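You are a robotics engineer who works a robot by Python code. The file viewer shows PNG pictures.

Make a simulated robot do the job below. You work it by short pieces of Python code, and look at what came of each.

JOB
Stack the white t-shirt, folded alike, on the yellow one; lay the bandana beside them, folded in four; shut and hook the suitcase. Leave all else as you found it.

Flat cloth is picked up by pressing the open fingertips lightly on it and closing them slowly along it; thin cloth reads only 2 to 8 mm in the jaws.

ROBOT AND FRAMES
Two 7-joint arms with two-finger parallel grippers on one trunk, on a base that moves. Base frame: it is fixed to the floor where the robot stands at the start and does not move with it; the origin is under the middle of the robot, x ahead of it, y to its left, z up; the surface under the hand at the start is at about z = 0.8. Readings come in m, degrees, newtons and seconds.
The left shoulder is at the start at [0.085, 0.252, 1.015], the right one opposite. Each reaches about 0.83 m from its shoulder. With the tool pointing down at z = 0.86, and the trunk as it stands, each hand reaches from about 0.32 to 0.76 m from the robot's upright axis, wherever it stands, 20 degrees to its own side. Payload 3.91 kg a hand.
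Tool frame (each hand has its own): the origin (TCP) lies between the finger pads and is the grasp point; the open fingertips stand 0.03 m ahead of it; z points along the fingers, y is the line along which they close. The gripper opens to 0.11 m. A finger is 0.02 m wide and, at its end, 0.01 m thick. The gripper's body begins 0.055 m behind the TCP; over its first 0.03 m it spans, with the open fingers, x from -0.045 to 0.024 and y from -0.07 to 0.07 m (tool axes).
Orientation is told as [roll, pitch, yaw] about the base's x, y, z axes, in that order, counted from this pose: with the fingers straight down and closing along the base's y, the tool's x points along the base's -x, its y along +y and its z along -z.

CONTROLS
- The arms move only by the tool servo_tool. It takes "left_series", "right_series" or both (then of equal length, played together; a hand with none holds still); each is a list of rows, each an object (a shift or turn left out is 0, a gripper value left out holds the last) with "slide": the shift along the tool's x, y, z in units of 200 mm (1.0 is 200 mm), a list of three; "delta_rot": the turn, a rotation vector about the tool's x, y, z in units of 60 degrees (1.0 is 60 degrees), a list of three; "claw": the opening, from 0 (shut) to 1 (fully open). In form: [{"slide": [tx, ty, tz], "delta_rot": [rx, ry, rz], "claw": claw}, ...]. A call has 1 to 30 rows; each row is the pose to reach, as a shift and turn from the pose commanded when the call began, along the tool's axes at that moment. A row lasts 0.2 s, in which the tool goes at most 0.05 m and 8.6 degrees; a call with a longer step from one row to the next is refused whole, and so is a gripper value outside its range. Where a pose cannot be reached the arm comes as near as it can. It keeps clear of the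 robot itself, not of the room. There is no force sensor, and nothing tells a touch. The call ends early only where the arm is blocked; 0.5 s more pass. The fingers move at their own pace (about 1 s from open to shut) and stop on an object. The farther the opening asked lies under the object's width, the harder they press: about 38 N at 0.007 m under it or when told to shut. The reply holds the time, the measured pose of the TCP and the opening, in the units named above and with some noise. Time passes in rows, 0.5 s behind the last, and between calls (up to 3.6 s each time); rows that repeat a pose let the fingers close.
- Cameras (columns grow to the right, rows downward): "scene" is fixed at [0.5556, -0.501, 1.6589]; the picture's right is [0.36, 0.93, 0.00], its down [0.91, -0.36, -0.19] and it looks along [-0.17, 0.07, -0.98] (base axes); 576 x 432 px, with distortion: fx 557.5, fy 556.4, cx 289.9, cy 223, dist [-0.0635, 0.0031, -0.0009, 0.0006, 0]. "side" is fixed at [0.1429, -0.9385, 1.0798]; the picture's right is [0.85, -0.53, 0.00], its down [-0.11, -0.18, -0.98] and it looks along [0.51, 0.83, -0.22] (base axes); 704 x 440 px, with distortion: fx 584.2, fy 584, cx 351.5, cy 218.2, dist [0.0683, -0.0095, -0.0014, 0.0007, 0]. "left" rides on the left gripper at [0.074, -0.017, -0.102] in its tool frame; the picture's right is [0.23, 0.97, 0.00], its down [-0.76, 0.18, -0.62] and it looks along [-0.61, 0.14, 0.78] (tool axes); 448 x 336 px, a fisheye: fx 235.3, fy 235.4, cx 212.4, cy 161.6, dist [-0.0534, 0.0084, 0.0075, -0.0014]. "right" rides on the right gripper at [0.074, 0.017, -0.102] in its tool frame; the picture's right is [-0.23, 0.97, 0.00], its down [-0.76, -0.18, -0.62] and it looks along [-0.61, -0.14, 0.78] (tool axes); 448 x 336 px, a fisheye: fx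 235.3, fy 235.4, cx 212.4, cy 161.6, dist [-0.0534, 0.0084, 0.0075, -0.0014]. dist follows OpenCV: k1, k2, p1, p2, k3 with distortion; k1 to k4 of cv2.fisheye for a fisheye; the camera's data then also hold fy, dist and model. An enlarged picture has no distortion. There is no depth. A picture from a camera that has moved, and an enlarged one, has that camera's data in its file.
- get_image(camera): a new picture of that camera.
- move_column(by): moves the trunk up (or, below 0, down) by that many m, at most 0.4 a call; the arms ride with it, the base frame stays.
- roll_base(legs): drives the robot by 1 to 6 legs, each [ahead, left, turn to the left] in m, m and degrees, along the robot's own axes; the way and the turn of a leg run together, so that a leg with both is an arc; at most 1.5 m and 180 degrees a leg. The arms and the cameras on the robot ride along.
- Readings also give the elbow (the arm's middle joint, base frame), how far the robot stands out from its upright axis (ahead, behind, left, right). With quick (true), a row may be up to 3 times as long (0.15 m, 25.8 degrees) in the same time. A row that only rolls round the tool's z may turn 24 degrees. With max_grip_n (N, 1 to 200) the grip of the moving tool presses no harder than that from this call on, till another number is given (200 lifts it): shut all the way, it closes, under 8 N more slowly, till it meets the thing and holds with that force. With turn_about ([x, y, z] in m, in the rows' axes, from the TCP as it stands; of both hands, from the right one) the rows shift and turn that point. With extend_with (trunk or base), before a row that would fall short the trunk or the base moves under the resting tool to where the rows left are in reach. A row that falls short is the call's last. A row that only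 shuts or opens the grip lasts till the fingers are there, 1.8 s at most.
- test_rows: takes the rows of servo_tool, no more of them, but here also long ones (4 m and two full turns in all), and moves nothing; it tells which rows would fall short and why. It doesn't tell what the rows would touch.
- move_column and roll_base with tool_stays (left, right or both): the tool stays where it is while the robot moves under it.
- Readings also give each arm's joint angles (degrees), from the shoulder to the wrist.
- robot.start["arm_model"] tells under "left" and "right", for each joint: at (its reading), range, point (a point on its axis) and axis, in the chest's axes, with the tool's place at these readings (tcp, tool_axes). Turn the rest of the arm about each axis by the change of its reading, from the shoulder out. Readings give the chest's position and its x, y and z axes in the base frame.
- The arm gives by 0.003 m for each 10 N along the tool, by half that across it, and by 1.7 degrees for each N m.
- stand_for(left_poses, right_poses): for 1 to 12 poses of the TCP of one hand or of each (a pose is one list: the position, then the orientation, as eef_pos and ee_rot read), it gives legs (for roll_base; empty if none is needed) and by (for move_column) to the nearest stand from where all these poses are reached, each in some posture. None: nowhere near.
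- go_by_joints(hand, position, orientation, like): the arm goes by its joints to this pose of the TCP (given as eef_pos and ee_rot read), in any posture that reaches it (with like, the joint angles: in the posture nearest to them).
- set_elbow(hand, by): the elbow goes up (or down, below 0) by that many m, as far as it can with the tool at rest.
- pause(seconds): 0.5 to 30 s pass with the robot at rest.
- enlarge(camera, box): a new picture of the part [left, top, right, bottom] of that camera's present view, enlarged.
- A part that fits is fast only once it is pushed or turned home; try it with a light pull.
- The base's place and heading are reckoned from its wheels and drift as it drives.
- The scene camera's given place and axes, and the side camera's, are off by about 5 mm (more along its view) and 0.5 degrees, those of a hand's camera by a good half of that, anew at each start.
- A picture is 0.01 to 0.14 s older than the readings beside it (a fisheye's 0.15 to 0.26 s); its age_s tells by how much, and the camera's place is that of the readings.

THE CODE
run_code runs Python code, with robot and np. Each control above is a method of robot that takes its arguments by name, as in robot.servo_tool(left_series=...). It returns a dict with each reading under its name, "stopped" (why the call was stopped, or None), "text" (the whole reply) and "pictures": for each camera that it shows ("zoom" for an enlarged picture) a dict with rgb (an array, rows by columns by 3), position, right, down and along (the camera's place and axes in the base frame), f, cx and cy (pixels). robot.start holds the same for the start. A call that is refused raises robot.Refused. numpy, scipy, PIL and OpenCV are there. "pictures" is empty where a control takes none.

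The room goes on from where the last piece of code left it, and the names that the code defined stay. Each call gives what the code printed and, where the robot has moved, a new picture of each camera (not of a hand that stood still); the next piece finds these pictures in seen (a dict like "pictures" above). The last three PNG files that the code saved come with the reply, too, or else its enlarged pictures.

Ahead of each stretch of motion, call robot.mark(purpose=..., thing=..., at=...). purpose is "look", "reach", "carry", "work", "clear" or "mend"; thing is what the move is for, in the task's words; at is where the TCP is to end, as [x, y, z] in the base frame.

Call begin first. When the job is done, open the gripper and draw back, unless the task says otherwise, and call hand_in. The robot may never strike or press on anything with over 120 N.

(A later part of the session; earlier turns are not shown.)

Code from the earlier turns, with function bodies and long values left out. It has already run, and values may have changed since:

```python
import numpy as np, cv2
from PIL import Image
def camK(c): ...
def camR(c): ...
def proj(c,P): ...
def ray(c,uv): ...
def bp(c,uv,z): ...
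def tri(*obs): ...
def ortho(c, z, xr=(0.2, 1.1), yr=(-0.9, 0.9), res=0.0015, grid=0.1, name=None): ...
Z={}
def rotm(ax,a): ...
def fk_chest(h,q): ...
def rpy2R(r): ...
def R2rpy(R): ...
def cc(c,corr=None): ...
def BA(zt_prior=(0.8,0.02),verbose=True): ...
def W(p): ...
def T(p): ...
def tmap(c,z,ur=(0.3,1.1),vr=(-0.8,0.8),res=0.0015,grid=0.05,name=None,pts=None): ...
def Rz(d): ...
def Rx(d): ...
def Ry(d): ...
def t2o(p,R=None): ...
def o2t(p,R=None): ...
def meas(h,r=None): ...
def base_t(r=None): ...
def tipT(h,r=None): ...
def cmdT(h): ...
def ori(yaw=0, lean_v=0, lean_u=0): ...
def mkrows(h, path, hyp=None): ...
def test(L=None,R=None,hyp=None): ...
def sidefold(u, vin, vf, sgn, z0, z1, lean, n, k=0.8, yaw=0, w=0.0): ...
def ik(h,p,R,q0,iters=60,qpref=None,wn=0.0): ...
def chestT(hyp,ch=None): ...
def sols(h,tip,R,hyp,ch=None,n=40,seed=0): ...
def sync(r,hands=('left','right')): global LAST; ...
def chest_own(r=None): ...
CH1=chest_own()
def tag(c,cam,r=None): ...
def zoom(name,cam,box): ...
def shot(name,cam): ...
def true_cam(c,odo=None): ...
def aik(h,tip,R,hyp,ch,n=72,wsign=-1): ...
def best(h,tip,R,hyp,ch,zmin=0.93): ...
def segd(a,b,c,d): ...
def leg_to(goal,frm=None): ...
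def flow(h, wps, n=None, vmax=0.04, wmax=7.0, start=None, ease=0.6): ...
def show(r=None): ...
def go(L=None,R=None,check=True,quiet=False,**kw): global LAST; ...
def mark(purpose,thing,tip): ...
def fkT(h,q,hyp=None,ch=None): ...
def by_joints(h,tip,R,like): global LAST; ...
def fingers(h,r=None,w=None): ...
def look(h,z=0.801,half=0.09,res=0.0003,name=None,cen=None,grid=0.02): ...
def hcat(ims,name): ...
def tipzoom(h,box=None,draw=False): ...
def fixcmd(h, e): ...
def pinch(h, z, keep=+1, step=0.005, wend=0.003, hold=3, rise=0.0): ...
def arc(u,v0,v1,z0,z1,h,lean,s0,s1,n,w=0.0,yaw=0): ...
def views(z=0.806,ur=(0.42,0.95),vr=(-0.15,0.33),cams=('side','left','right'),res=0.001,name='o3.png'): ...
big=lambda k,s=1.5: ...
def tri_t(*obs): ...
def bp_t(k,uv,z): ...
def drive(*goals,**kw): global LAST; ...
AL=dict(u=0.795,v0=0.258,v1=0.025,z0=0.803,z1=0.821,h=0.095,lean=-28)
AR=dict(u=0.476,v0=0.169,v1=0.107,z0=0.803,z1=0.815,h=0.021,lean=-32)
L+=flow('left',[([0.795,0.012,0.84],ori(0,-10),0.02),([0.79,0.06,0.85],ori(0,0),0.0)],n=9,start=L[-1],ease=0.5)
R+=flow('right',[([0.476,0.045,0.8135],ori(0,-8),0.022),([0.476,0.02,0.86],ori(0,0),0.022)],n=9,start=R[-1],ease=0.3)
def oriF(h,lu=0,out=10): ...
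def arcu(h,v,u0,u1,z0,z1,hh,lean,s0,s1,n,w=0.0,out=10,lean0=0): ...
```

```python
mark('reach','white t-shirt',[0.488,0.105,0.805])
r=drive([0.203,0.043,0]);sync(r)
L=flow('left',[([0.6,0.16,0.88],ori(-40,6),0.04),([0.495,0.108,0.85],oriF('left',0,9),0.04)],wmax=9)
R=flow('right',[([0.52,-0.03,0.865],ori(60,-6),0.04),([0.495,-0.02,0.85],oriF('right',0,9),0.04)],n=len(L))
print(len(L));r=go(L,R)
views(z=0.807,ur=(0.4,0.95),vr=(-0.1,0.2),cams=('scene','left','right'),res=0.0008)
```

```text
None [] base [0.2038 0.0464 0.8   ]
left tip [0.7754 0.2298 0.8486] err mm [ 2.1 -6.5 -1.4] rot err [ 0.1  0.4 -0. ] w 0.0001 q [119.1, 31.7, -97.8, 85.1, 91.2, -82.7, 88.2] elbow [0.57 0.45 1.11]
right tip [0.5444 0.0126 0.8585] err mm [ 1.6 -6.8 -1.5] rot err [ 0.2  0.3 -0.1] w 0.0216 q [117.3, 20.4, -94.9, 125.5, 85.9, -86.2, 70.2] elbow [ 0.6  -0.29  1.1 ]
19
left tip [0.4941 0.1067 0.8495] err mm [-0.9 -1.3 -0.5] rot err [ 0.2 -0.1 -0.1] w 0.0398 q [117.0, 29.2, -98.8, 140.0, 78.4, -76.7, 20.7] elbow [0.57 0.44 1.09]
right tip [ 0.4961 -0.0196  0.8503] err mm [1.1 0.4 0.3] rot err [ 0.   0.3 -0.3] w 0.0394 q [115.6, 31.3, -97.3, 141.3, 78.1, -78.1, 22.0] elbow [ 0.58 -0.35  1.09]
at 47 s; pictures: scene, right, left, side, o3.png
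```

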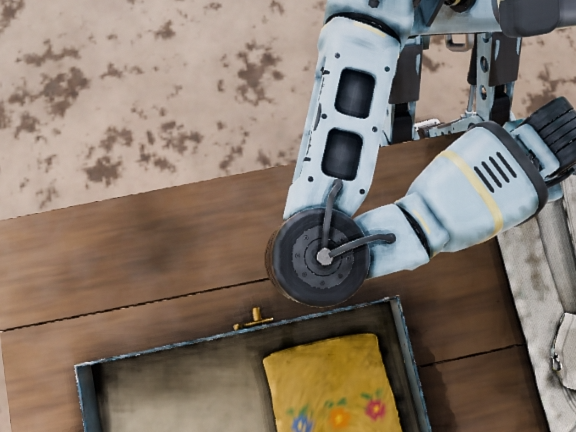

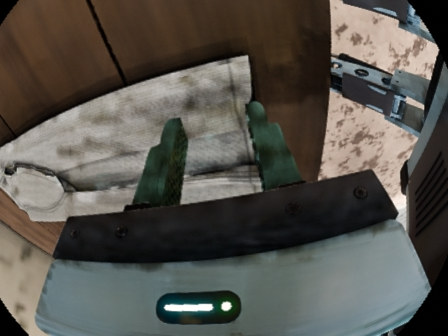

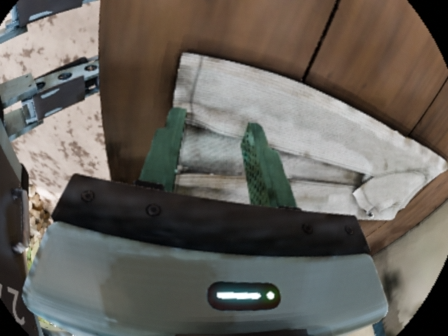

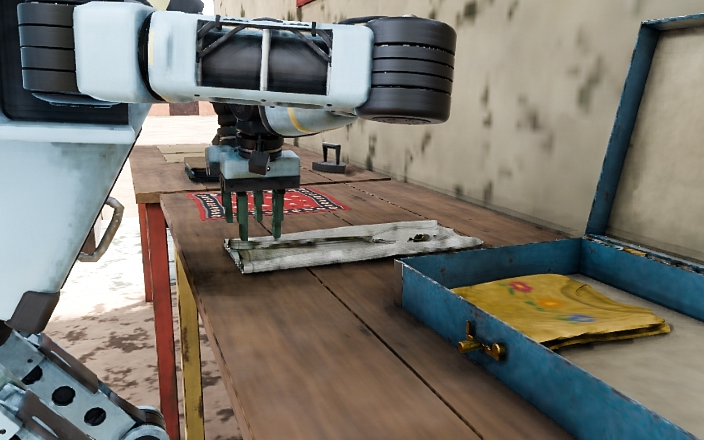

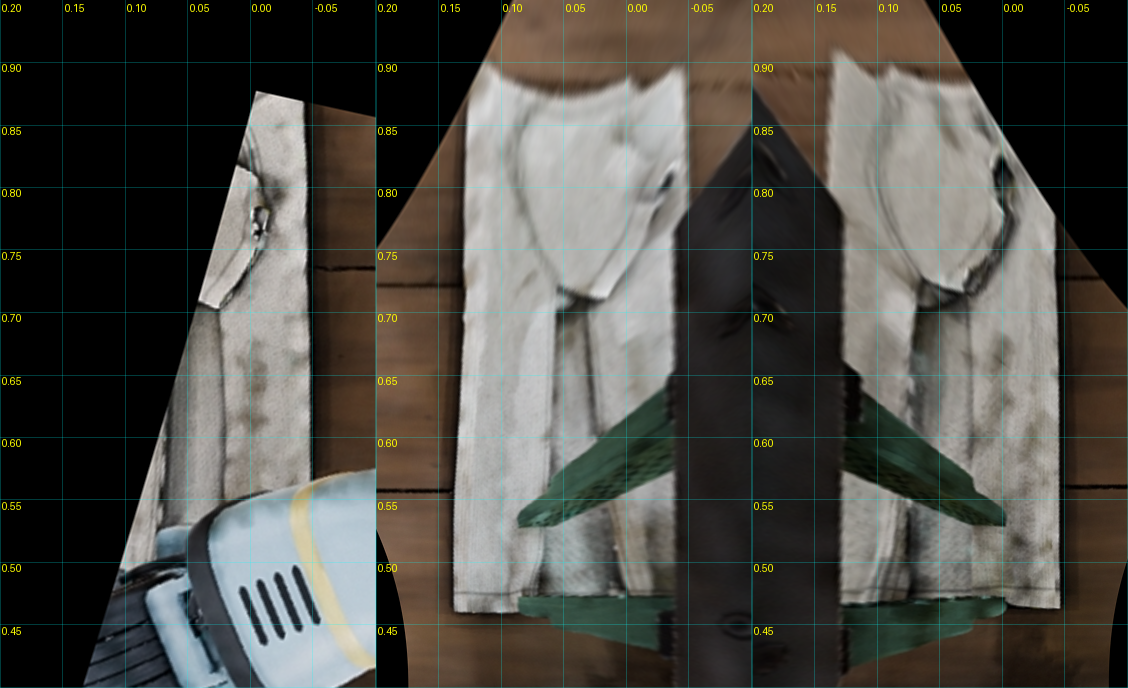

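```python
L=flow('left',[([0.488,0.113,0.825],oriF('left',0,8),0.04),([0.488,0.113,0.8045],oriF('left',0,8),0.04)],n=6,ease=1)
R=flow('right',[([0.488,-0.022,0.825],oriF('right',0,8),0.04),([0.488,-0.022,0.8045],oriF('right',0,8),0.04)],n=6,ease=1)
r=go(L,R)
hcat([tipzoom('left'),tipzoom('right')],'o2.png')
```

```text
left tip [0.4871 0.1124 0.8051] err mm [-0.9 -0.6  0.6] rot err [-0.1 -0.2  0. ] w 0.04 q [112.6, 28.6, -105.1, 139.2, 69.5, -75.1, 22.1] elbow [0.57 0.44 1.07]
right tip [ 0.4888 -0.0219  0.8066] err mm [0.8 0.1 2.1] rot err [ 0.2 -0.3  0.1] w 0.0394 q [110.2, 30.4, -103.0, 140.3, 68.5, -77.3, 23.1] elbow [ 0.58 -0.35  1.06]
at 49 s; pictures: scene, right, left, side, o2.png
```

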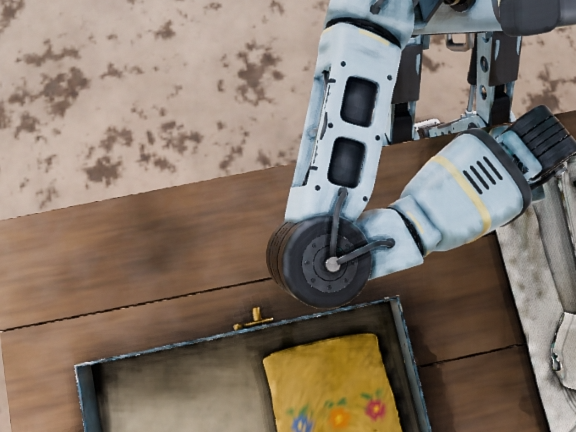

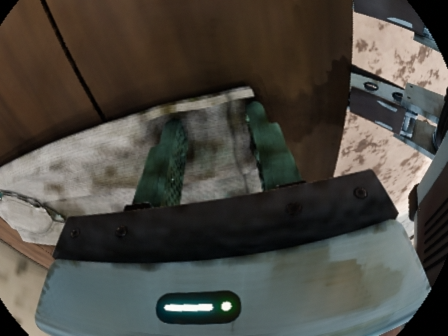

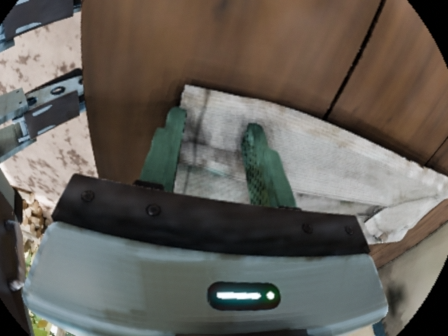

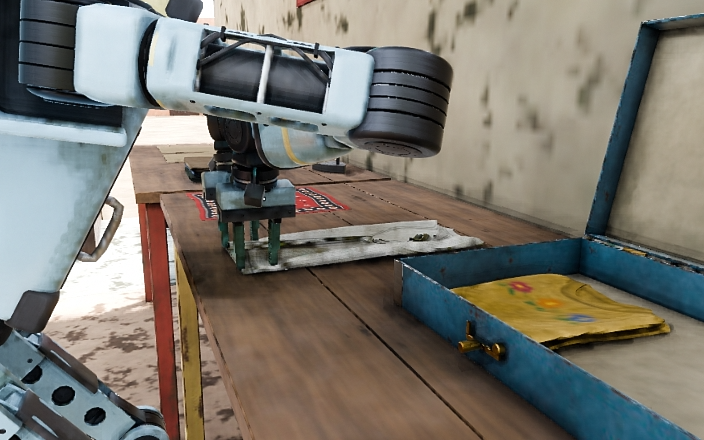

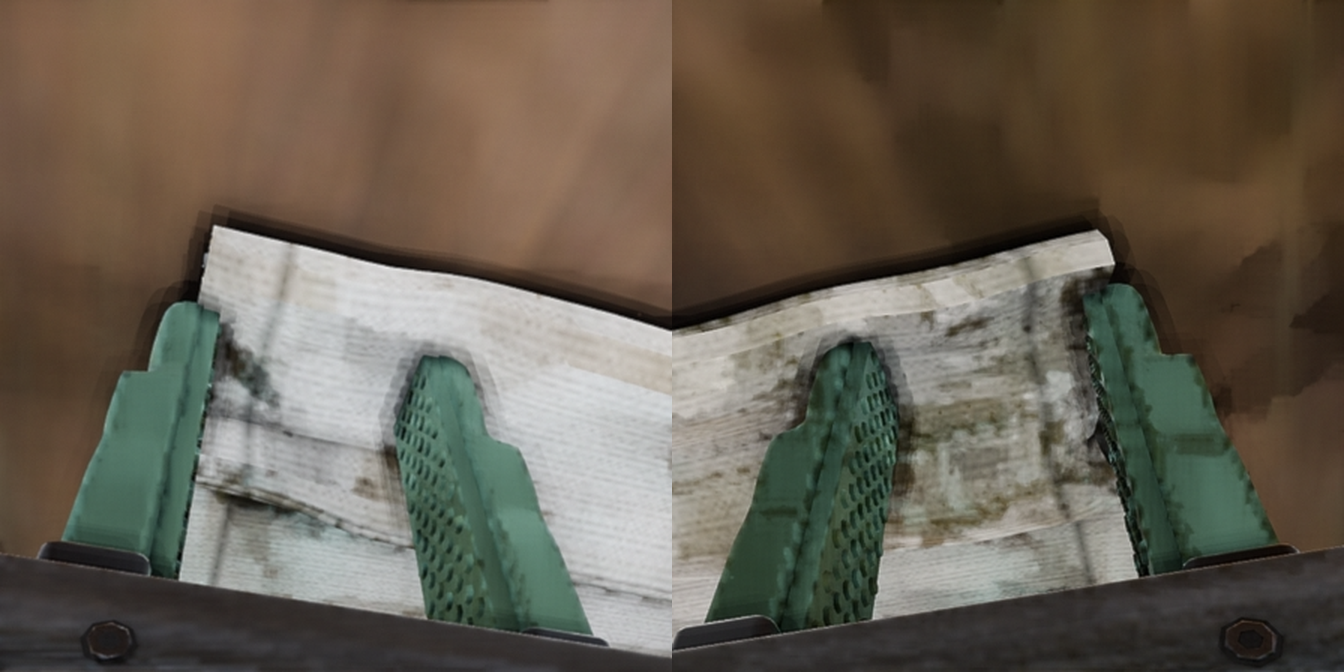

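```python
mark('work','white t-shirt',[0.86,0.11,0.83])
r=go(pinch('left',0.8033,keep=1,wend=0.004,hold=2),pinch('right',0.804,keep=-1,wend=0.004,hold=2))
a=[tipzoom('left'),tipzoom('right')];hcat(a,'o1.png')
HL=dict(h='left',v=0.113,u0=0.504,u1=0.86,z0=0.806,z1=0.828,hh=0.14,lean=2,out=8)
HR=dict(h='right',v=-0.022,u0=0.504,u1=0.86,z0=0.806,z1=0.828,hh=0.14,lean=2,out=8)
if min(r['left_width'],r['right_width'])>0.002:
    r=go(arcu(**HL,s0=0,s1=0.25,n=6),arcu(**HR,s0=0,s1=0.25,n=6))
hcat([tipzoom('left',[60,20,380,220]),tipzoom('right',[60,20,380,220])],'o2.png')
zoom('a','side',[200,130,520,330]);Image.fromarray(Z['a']['rgb']).save('o3.png')
```

```text
left tip [0.5011 0.1113 0.8065] err mm [-2.9 -1.7  3.2] rot err [ 0.   0.3 -0.4] w 0.0072 q [113.0, 29.4, -104.5, 136.7, 71.6, -74.2, 18.2] elbow [0.57 0.44 1.07]
right tip [ 0.5026 -0.0214  0.806 ] err mm [-1.4  0.6  2. ] rot err [0.1 0.2 0.3] w 0.0068 q [110.7, 31.2, -102.4, 137.7, 70.5, -76.3, 19.2] elbow [ 0.58 -0.35  1.06]
left tip [0.5551 0.1119 0.9117] err mm [-1.  -1.1  1.2] rot err [-0.1 -0.1 -0.3] w 0.0072 q [124.8, 31.8, -92.4, 130.4, 93.5, -79.4, 7.2] elbow [0.56 0.45 1.14]
right tip [ 0.5567 -0.0227  0.913 ] err mm [ 0.5 -0.7  2.5] rot err [ 0.  -0.2  0.2] w 0.0066 q [122.9, 33.5, -90.2, 131.3, 92.8, -81.2, 8.6] elbow [ 0.57 -0.36  1.13]
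at 58 s; pictures: scene, right, left, side, o1.png, o2.png, o3.png
```

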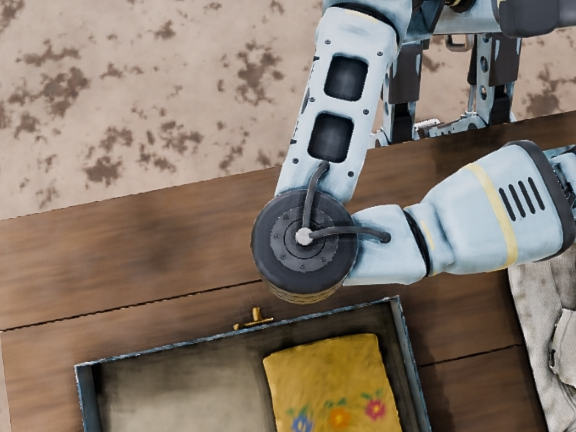

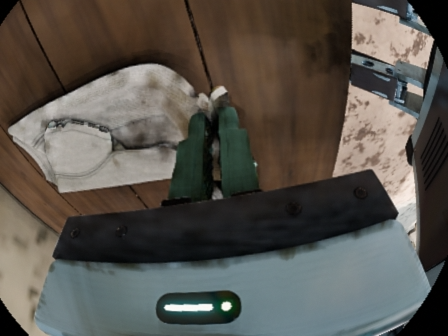

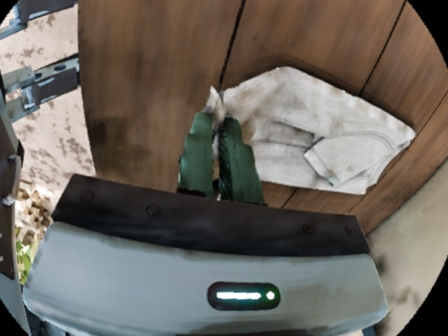

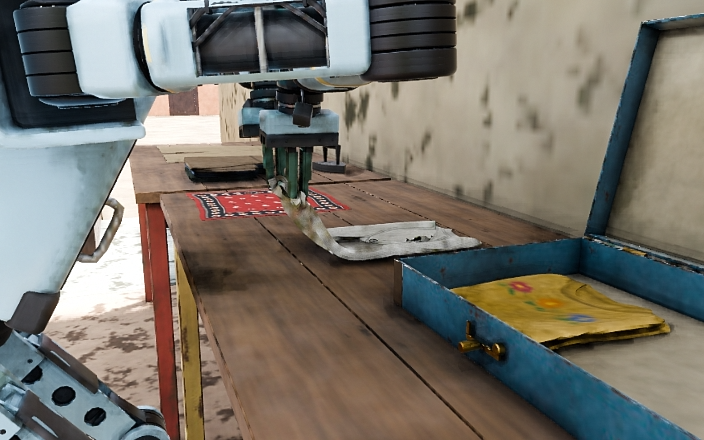

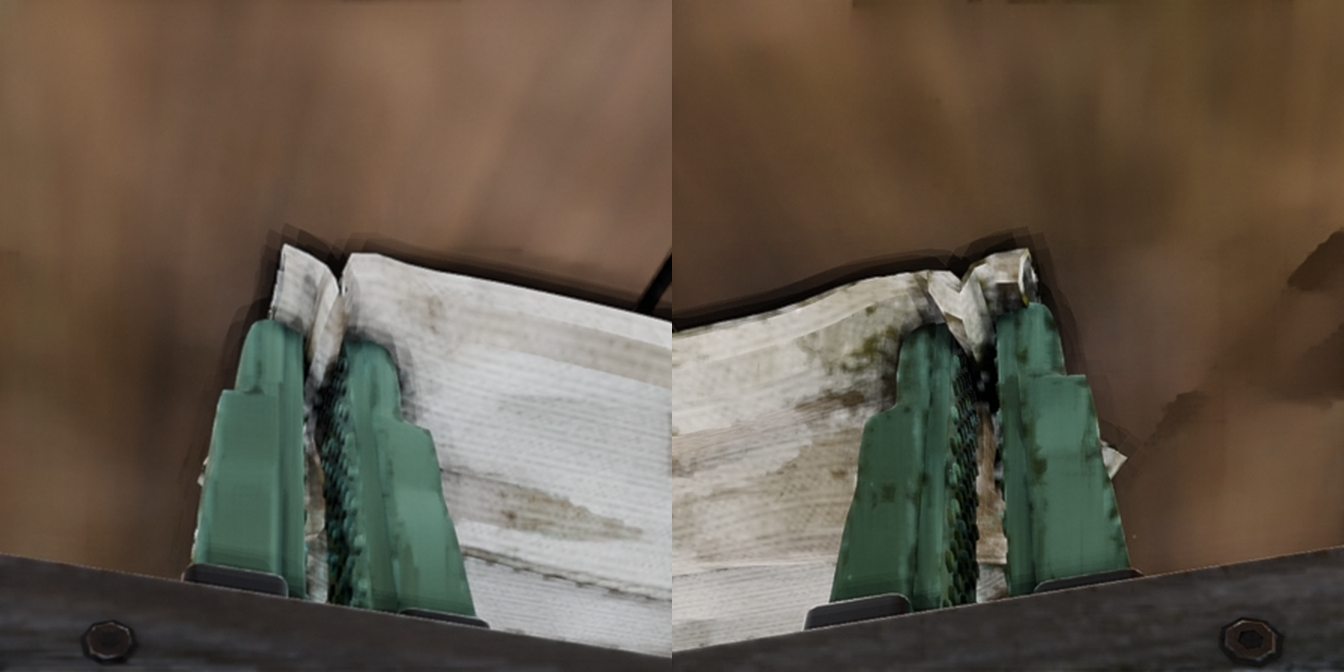

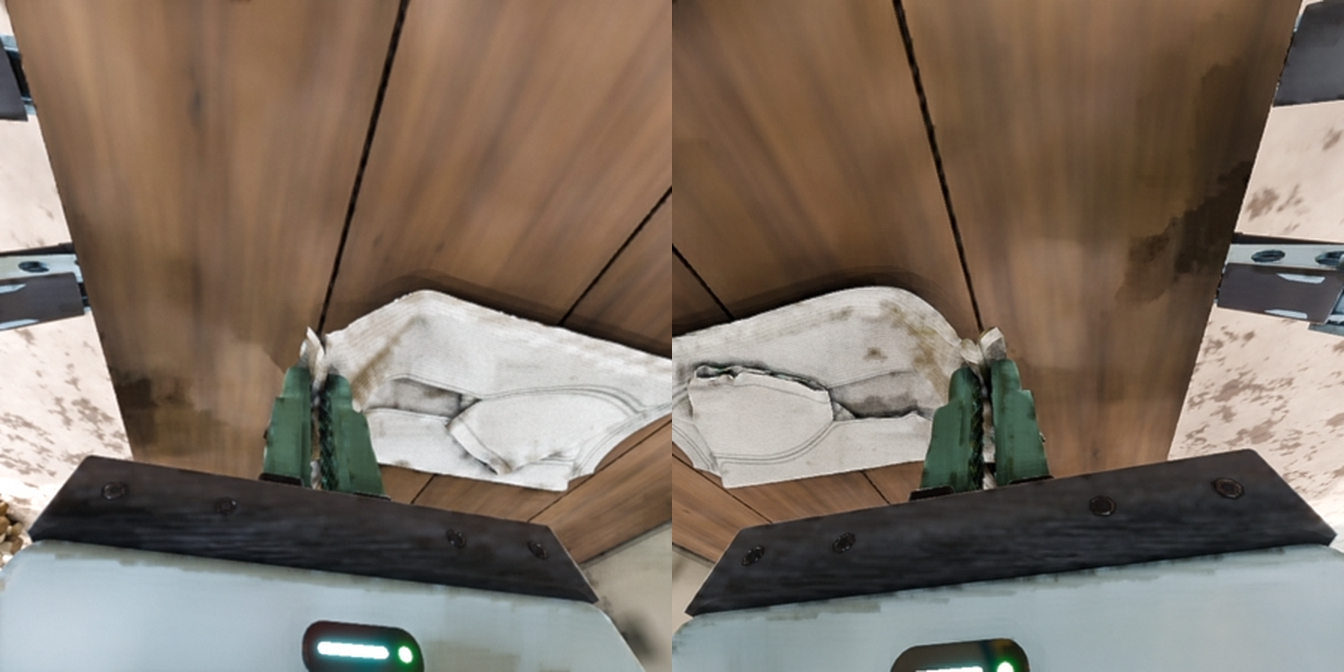

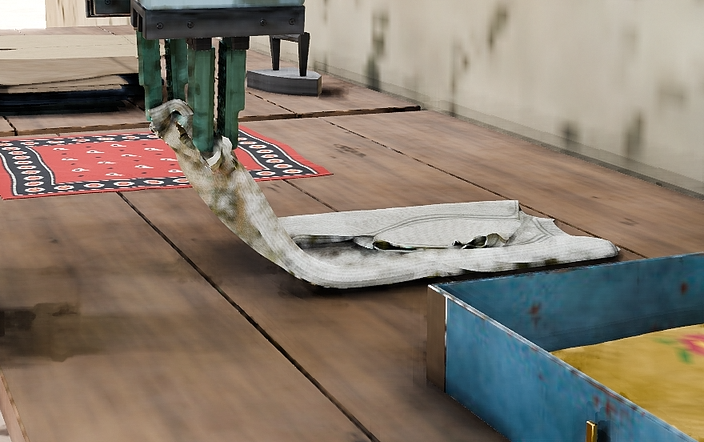

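```python
for H in(HL,HR): H['hh']=0.133;H['u1']=0.856;H['z1']=0.83
HL['v']=0.111
r=go(arcu(**HL,s0=0.25,s1=1,n=16),arcu(**HR,s0=0.25,s1=1,n=16))
hcat([tipzoom('left',[60,20,380,220]),tipzoom('right',[60,20,380,220])],'o2.png')
zoom('a','side',[300,170,520,300]);Image.fromarray(Z['a']['rgb']).save('o1.png')
views(z=0.809,ur=(0.6,0.97),vr=(-0.1,0.2),cams=('scene','left','right'),res=0.0007)
```

```text
left tip [0.8539 0.109  0.8282] err mm [-2.1 -2.  -1.8] rot err [-0.  -0.2 -0.3] w 0.0072 q [112.8, 5.8, -91.5, 44.7, 94.9, -80.9, -53.3] elbow [0.6  0.3  1.08]
right tip [ 0.8553 -0.0209  0.8318] err mm [-0.7  1.1  1.8] rot err [ 0.  -0.   0.1] w 0.0066 q [112.5, 9.3, -90.2, 48.3, 93.6, -81.5, -51.0] elbow [ 0.61 -0.23  1.08]
at 62 s; pictures: scene, right, left, side, o2.png, o1.png, o3.png
```

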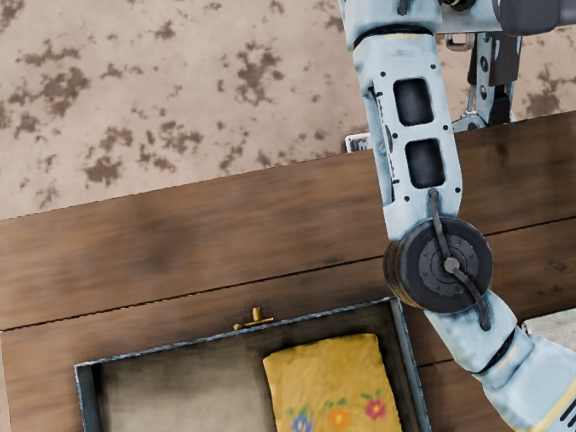

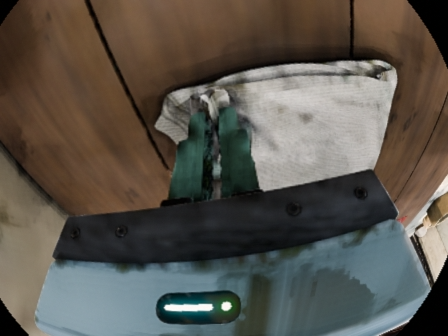

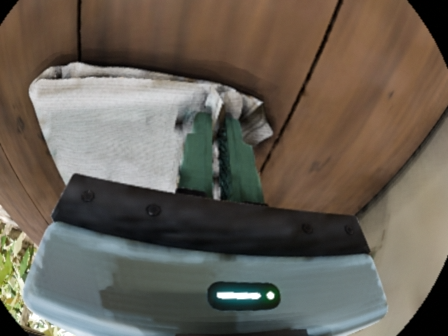

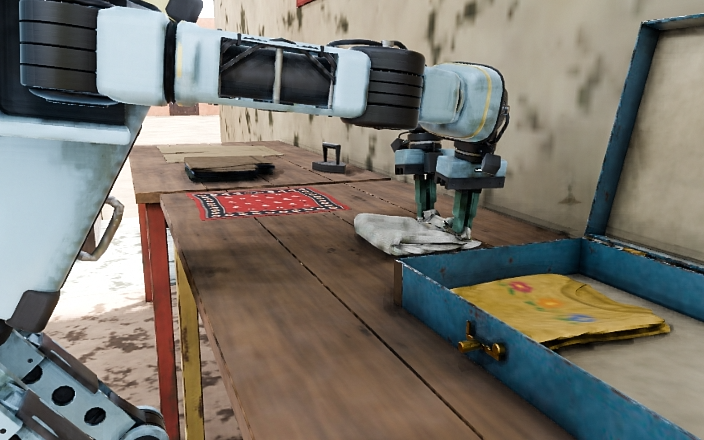

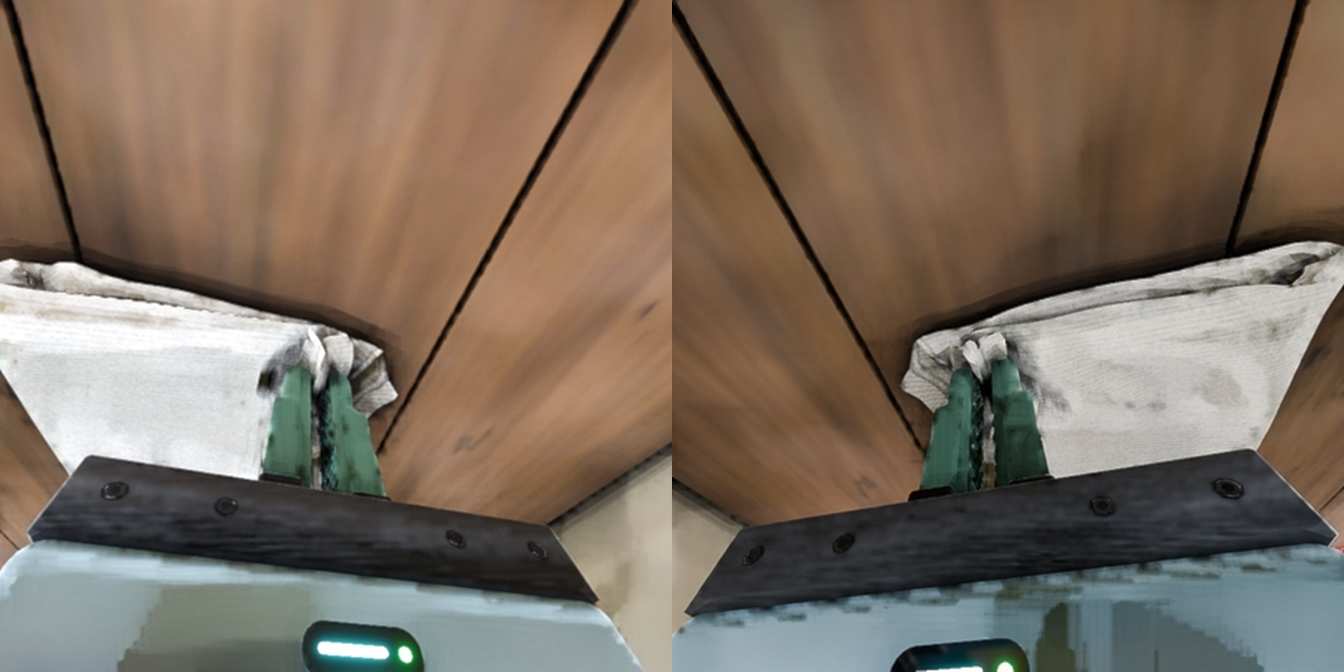

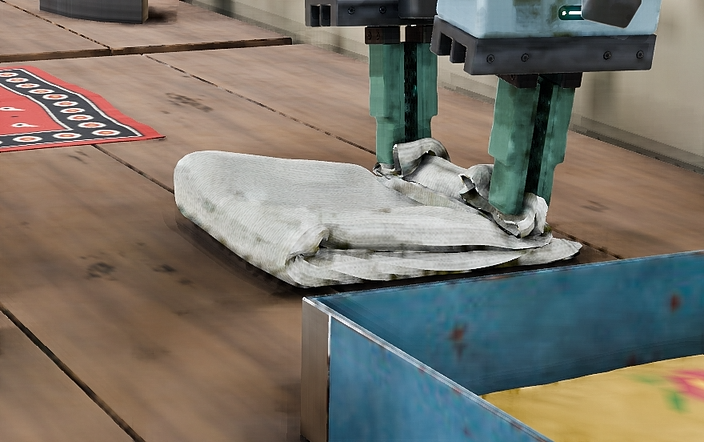

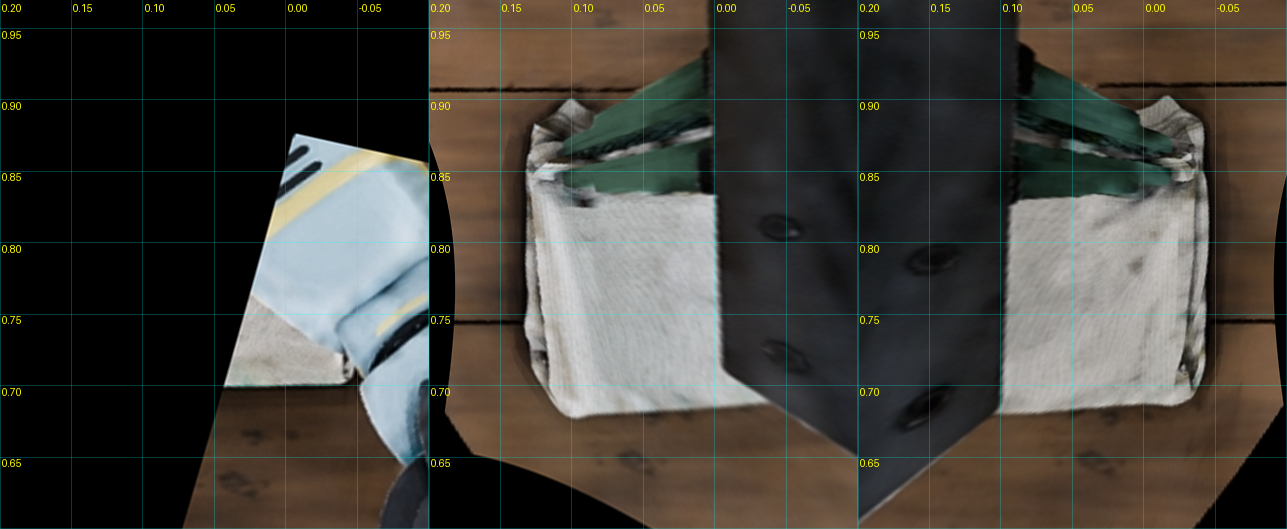

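```python
mark('clear','white t-shirt',[0.9,0.11,0.87])
P={}
for h,v,dz in(('left',0.111,0.001),('right',-0.022,-0.0015)):
    a=flow(h,[([0.851,v,0.826+dz],oriF(h,2,8),0.0)],n=2,ease=0)
    a+=flow(h,[([0.859,v,0.824+dz],oriF(h,0,8),0.024)],n=3,ease=0,start=a[-1])
    a+=flow(h,[([0.885,v,0.822+dz],oriF(h,-6,8),0.024),([0.915,v,0.822+dz],oriF(h,-14,8),0.024),([0.915,v,0.845],oriF(h,-14,8),0.024),([0.87,v,0.885],oriF(h,-10,8),0.024)],n=12,ease=0.3,start=a[-1])
    P[h]=a
r=go(P['left'],P['right'])
hcat([tipzoom('left',[60,20,380,220]),tipzoom('right',[60,20,380,220])],'o2.png')
zoom('a','side',[330,185,510,290]);Image.fromarray(Z['a']['rgb']).save('o1.png')
views(z=0.815,ur=(0.6,0.97),vr=(-0.1,0.2),cams=('scene','left','right'),res=0.0007)
```

```text
left tip [0.8695 0.1119 0.8841] err mm [-0.5  0.9 -0.9] rot err [-0.2 -0.1 -0.3] w 0.0239 q [120.0, 12.8, -94.6, 61.2, 91.1, -73.9, -42.0] elbow [0.6  0.35 1.12]
right tip [ 0.873  -0.0218  0.8865] err mm [3.  0.2 1.5] rot err [-0.2 -0.1 -0.1] w 0.0236 q [119.1, 15.5, -92.2, 63.4, 88.5, -75.6, -40.0] elbow [ 0.61 -0.26  1.11]
at 66 s; pictures: scene, right, left, side, o2.png, o1.png, o3.png
```

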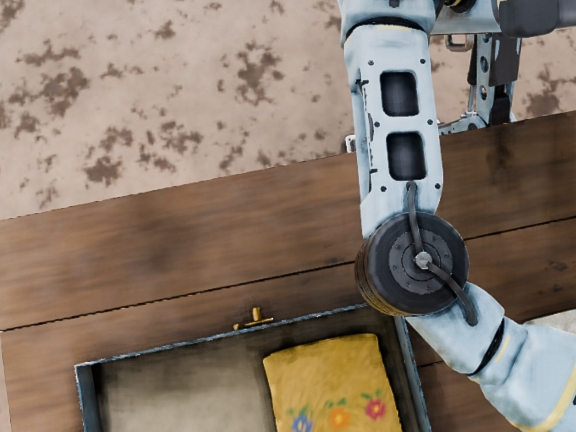

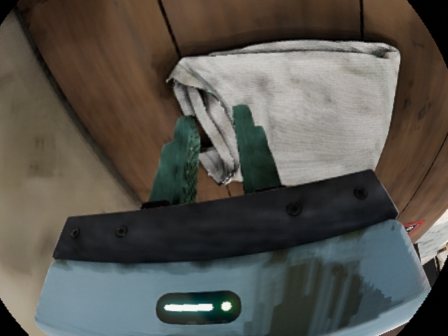

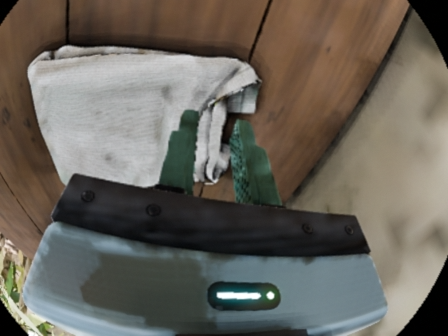

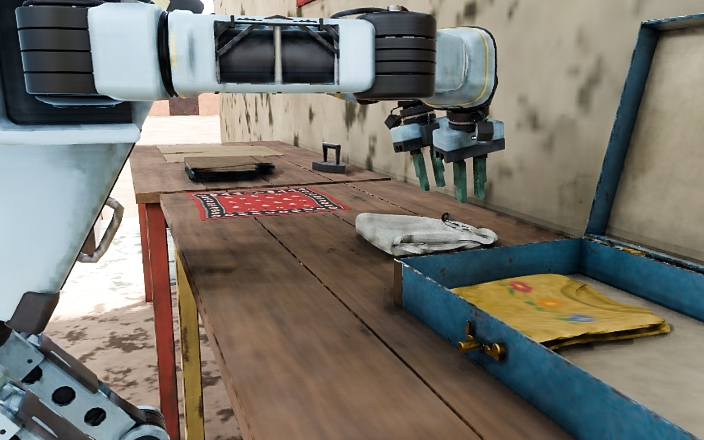

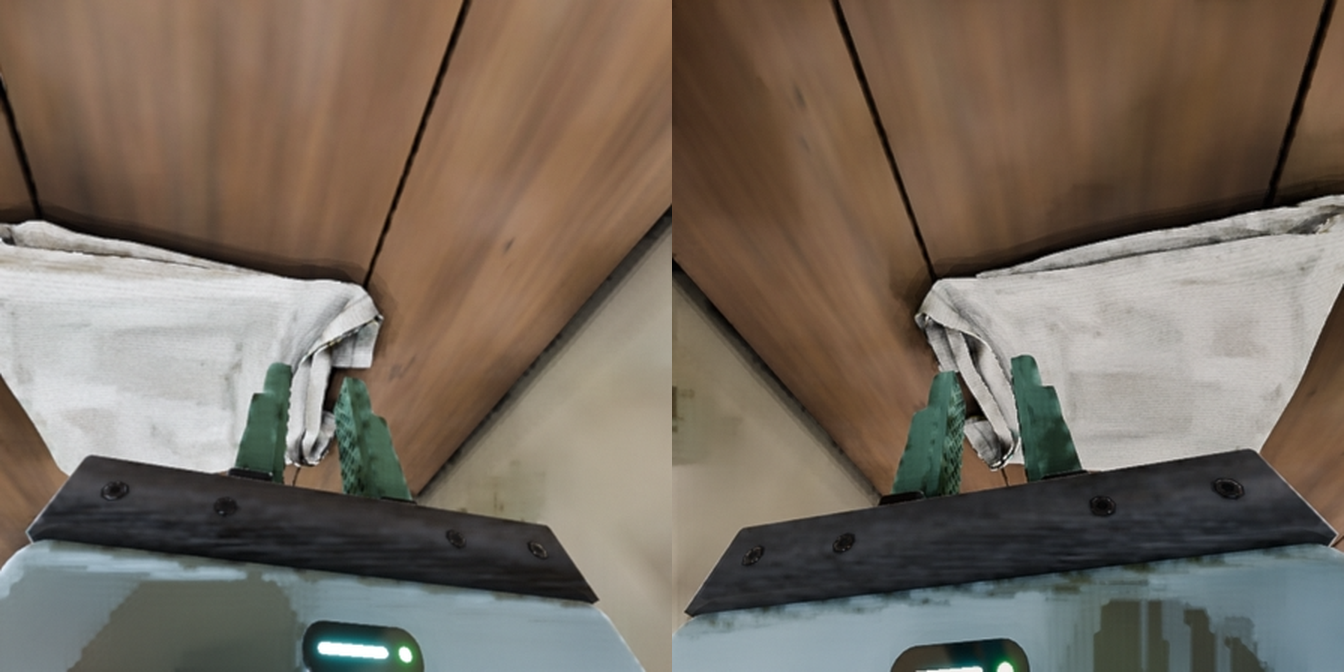

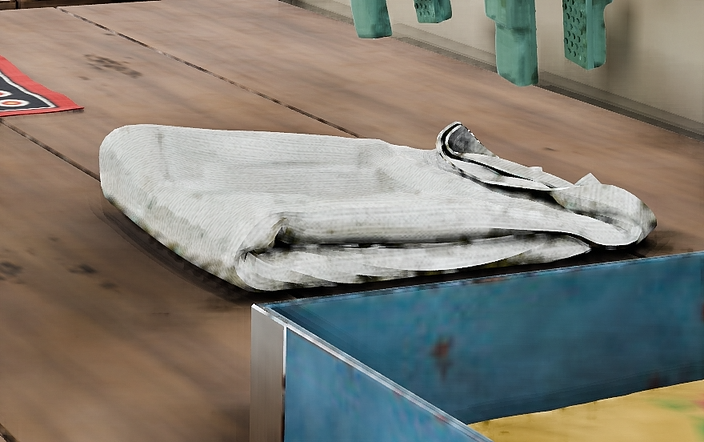

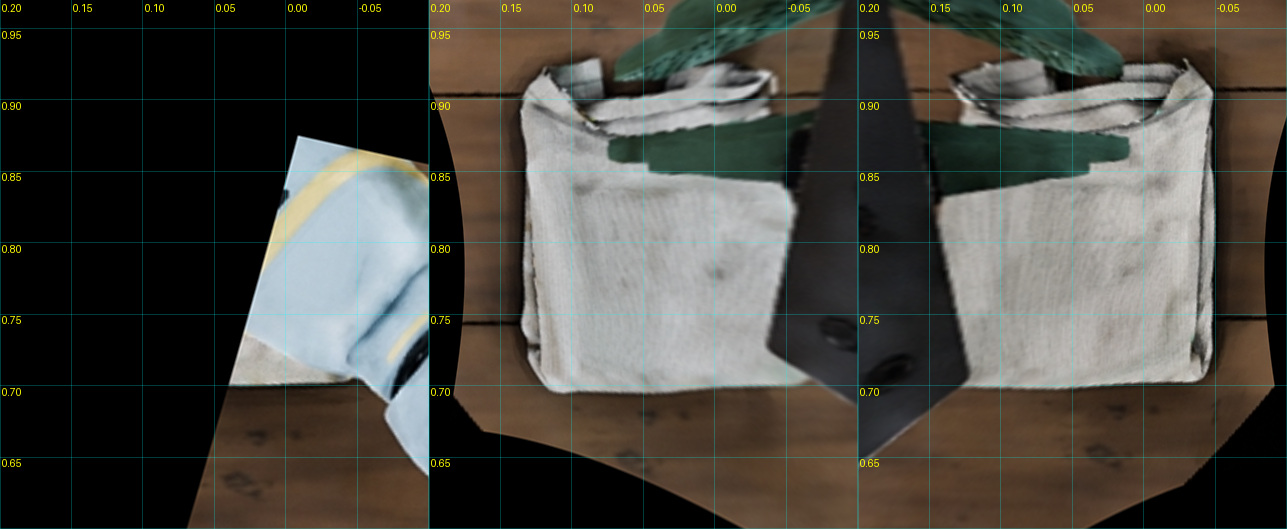

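```python
mark('work','white t-shirt',[0.93,0.043,0.815])
L=flow('left',[([0.78,0.24,0.92],ori(-60,8,-10),0.04),([0.62,0.36,0.92],ori(-60,0,-10),0.04)],ease=0.3)
R=flow('right',[([0.858,0.02,0.86],oriF('right',-10,3),0.0),([0.858,0.043,0.825],oriF('right',-10,0),0.0)],n=8)
R+=flow('right',[([0.885,0.043,0.821],oriF('right',-14,0),0.0),([0.93,0.043,0.815],oriF('right',-22,0),0.0)],n=7,start=R[-1],ease=0.2)
R+=flow('right',[([0.925,0.043,0.85],oriF('right',-22,0),0.0),([0.80,0.043,0.89],oriF('right',-22,0),0.03),([0.70,0.043,0.865],oriF('right',-22,0),0.055)],n=12,start=R[-1],ease=0.5)
print(len(L),len(R));r=go(L,R)
zoom('a','side',[330,185,510,290]);zoom('b','right',[20,20,380,220]);hcat([big('a',1),big('b',1)],'o1.png')
views(z=0.815,ur=(0.6,0.97),vr=(-0.1,0.2),cams=('scene','left','right'),res=0.0007)
```

```text
11 27
left tip [0.6184 0.3593 0.9193] err mm [-1.6 -0.7 -0.7] rot err [-0.   0.2  0.1] w 0.0395 q [130.4, 72.1, -98.4, 131.8, 85.9, -84.4, -1.1] elbow [0.4  0.61 1.13]
right tip [0.7008 0.0428 0.8668] err mm [ 0.8 -0.2  1.8] rot err [-0.  -0.2  0. ] w 0.0544 q [124.3, 14.5, -103.4, 108.3, 68.7, -79.4, 8.7] elbow [ 0.61 -0.26  1.14]
at 71 s; pictures: scene, right, left, side, o1.png, o3.png
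```

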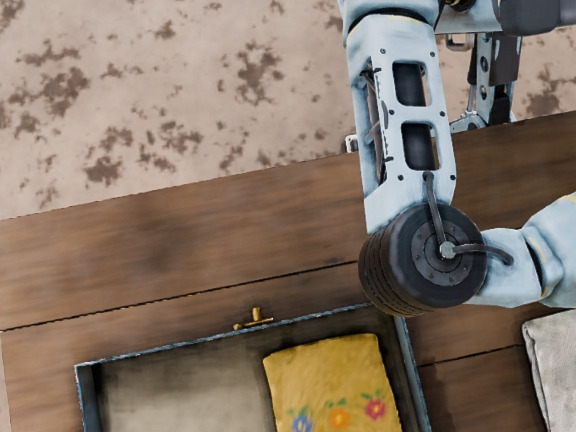

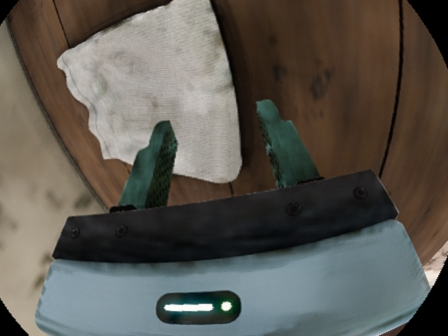

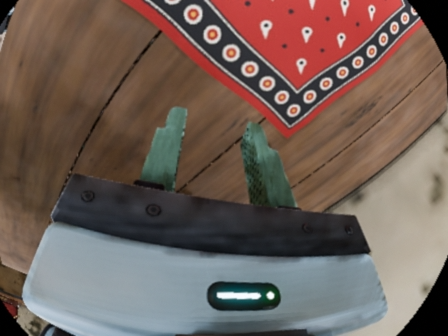

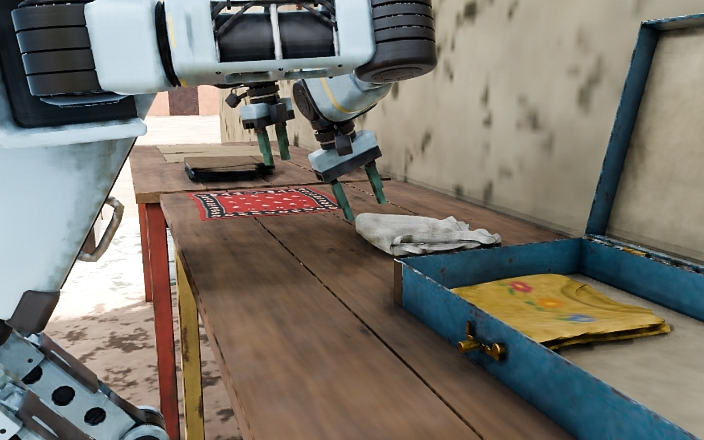

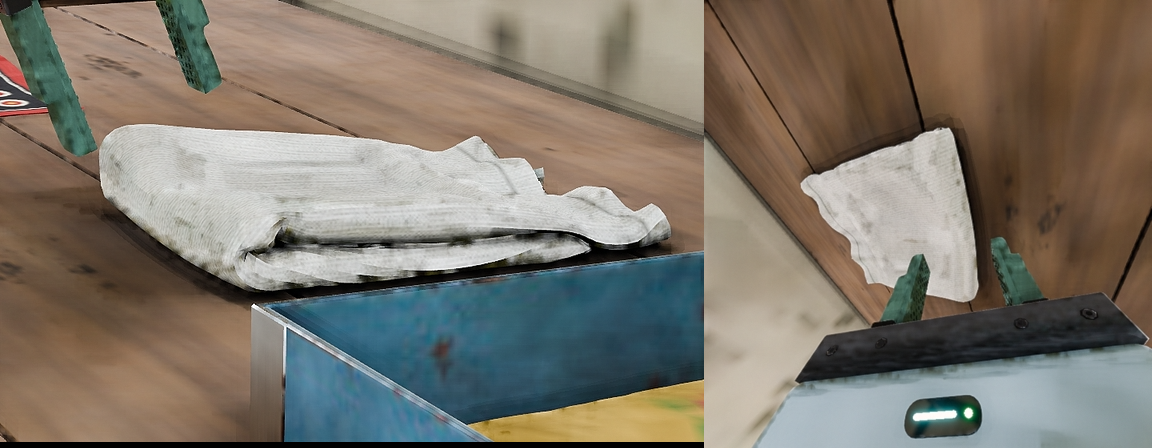

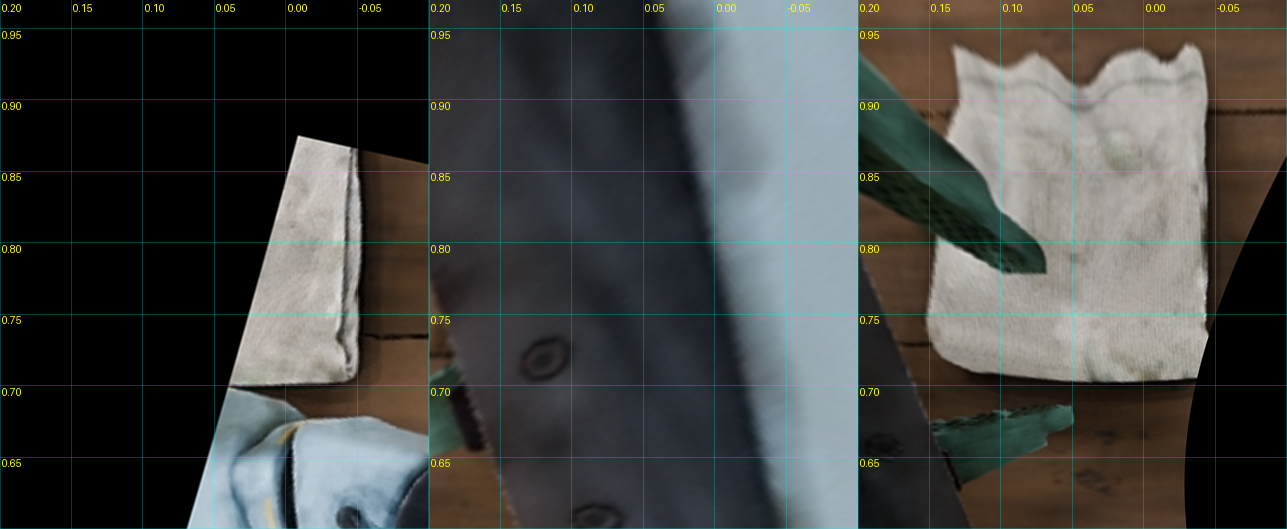

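```python
def on_v(k,uv,v):
    c=true_cam(Z[k],Z[k].get('odo',np.zeros(3)));p=T(c['position']);r=T(ray(c,uv));return p+r*((v-p[1])/r[:,1])[:,None]
print('lid rim top, bottom, back top, back bottom',on_v('lid',[[594,38],[509,370],[621,52],[541,372]],-0.226))
def oriC(yaw,lu): return ori(yaw,0,lu)
carry=[([0.717,0.043,0.815],oriC(90,-22),0.0),([0.74,0.043,0.95],oriC(90,-20),0),([0.78,0.03,1.05],oriC(80,-8),0),([0.78,-0.06,1.08],oriC(30,-3),0),([0.78,-0.16,1.09],oriC(-20,-3),0),([0.8,-0.27,1.09],oriC(-65,-5),0),([0.86,-0.348,1.06],oriC(-90,-10),0),([0.885,-0.348,1.02],oriC(-90,-10),0),([0.82,-0.348,0.97],oriC(-90,-25),0),([0.70,-0.348,0.84],oriC(-90,-35),0),([0.67,-0.348,0.9],oriC(-90,-30),0.03)]
print(test(R=carry))
for p,R,w in carry:
    b=best('right',p,R,base_t(),chest_own());print(p,round(b[0]),None if b[1] is None else (b[1].round(0),b[2].round(2)))
```

```text
lid rim top, bottom, back top, back bottom [[ 1.0061 -0.226   1.1626]
 [ 0.9419 -0.226   0.8611]
 [ 1.0399 -0.226   1.1515]
 [ 0.9812 -0.226   0.8555]]
every row is in reach
[0.717, 0.043, 0.815] 37 (array([ 117.,   14., -105.,  103.,   63.,  -77.,    6.]), array([ 0.61, -0.25,  1.1 ]))
[0.74, 0.043, 0.95] 35 (array([ 135.,   14., -102.,   99.,   85.,  -78.,   -3.]), array([ 0.6 , -0.25,  1.2 ]))
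[0.78, 0.03, 1.05] 26 (array([142.,  10., -99.,  73., 106., -89., -17.]), array([ 0.59, -0.23,  1.24]))
[0.78, -0.06, 1.08] 21 (array([ 146.,   20., -101.,   75.,  113.,  -94.,   24.]), array([ 0.57, -0.29,  1.26]))
[0.78, -0.16, 1.09] 19 (array([ 151.,   32., -107.,   80.,  114.,  -94.,   65.]), array([ 0.54, -0.36,  1.26]))
[0.8, -0.27, 1.09] 18 (array([ 152.,   42., -109.,   76.,  110.,  -95.,   97.]), array([ 0.51, -0.41,  1.25]))
[0.86, -0.348, 1.06] 25 (array([ 145.,   42., -109.,   60.,  104.,  -89.,  107.]), array([ 0.52, -0.41,  1.22]))
[0.885, -0.348, 1.02] 21 (array([ 139.,   39., -107.,   54.,  103.,  -86.,  104.]), array([ 0.54, -0.39,  1.2 ]))
[0.82, -0.348, 0.97] 40 (array([126.,  64., -91.,  96.,  80., -75., 125.]), array([ 0.46, -0.49,  1.14]))
[0.7, -0.348, 0.84] 17 (array([ 139.,   83., -130.,  127.,   48.,  -51.,  151.]), array([ 0.35, -0.54,  1.12]))
[0.67, -0.348, 0.9] 12 (array([ 63.,  88., -38., 132.,  64., -67., 139.]), array([ 0.32, -0.54,  1.1 ]))
at 71 s; pictures: scene, side
```

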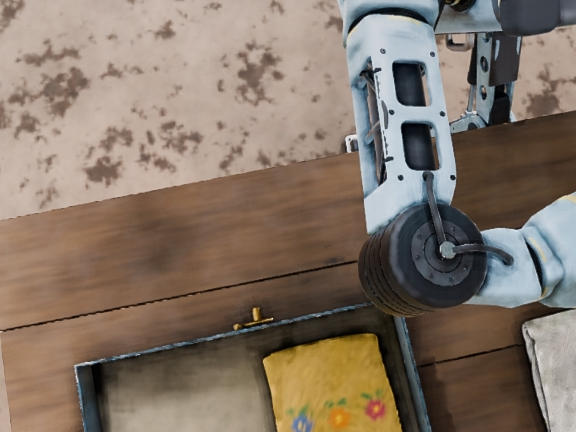

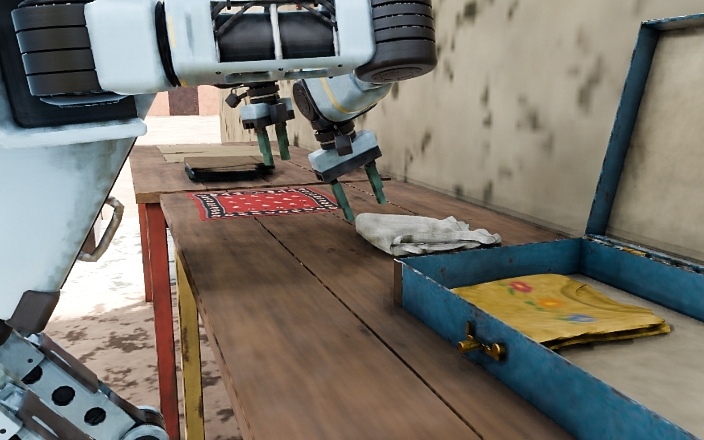

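```python
mark('reach','white t-shirt',[0.72,0.044,0.815])
R=flow('right',[([0.712,0.044,0.835],oriC(90,-22),0.055),([0.72,0.044,0.8143],oriC(90,-22),0.055)],n=6,ease=1)
r=go(R=R)
zoom('a','side',[330,185,510,290]);zoom('b','right',[100,20,330,200]);hcat([big('a',1),big('b',1)],'o1.png')
```

```text
left tip [0.6184 0.3593 0.9193] err mm [-1.6 -0.7 -0.7] rot err [-0.   0.2  0.1] w 0.0395 q [130.4, 72.1, -98.4, 131.8, 85.9, -84.4, -1.1] elbow [0.4  0.61 1.13]
right tip [0.7206 0.044  0.8144] err mm [0.6 0.  0.1] rot err [-0.1 -0.2  0. ] w 0.0544 q [118.9, 13.2, -106.5, 102.4, 63.6, -75.4, 6.6] elbow [ 0.61 -0.25  1.1 ]
at 73 s; pictures: scene, right, side, o1.png
```

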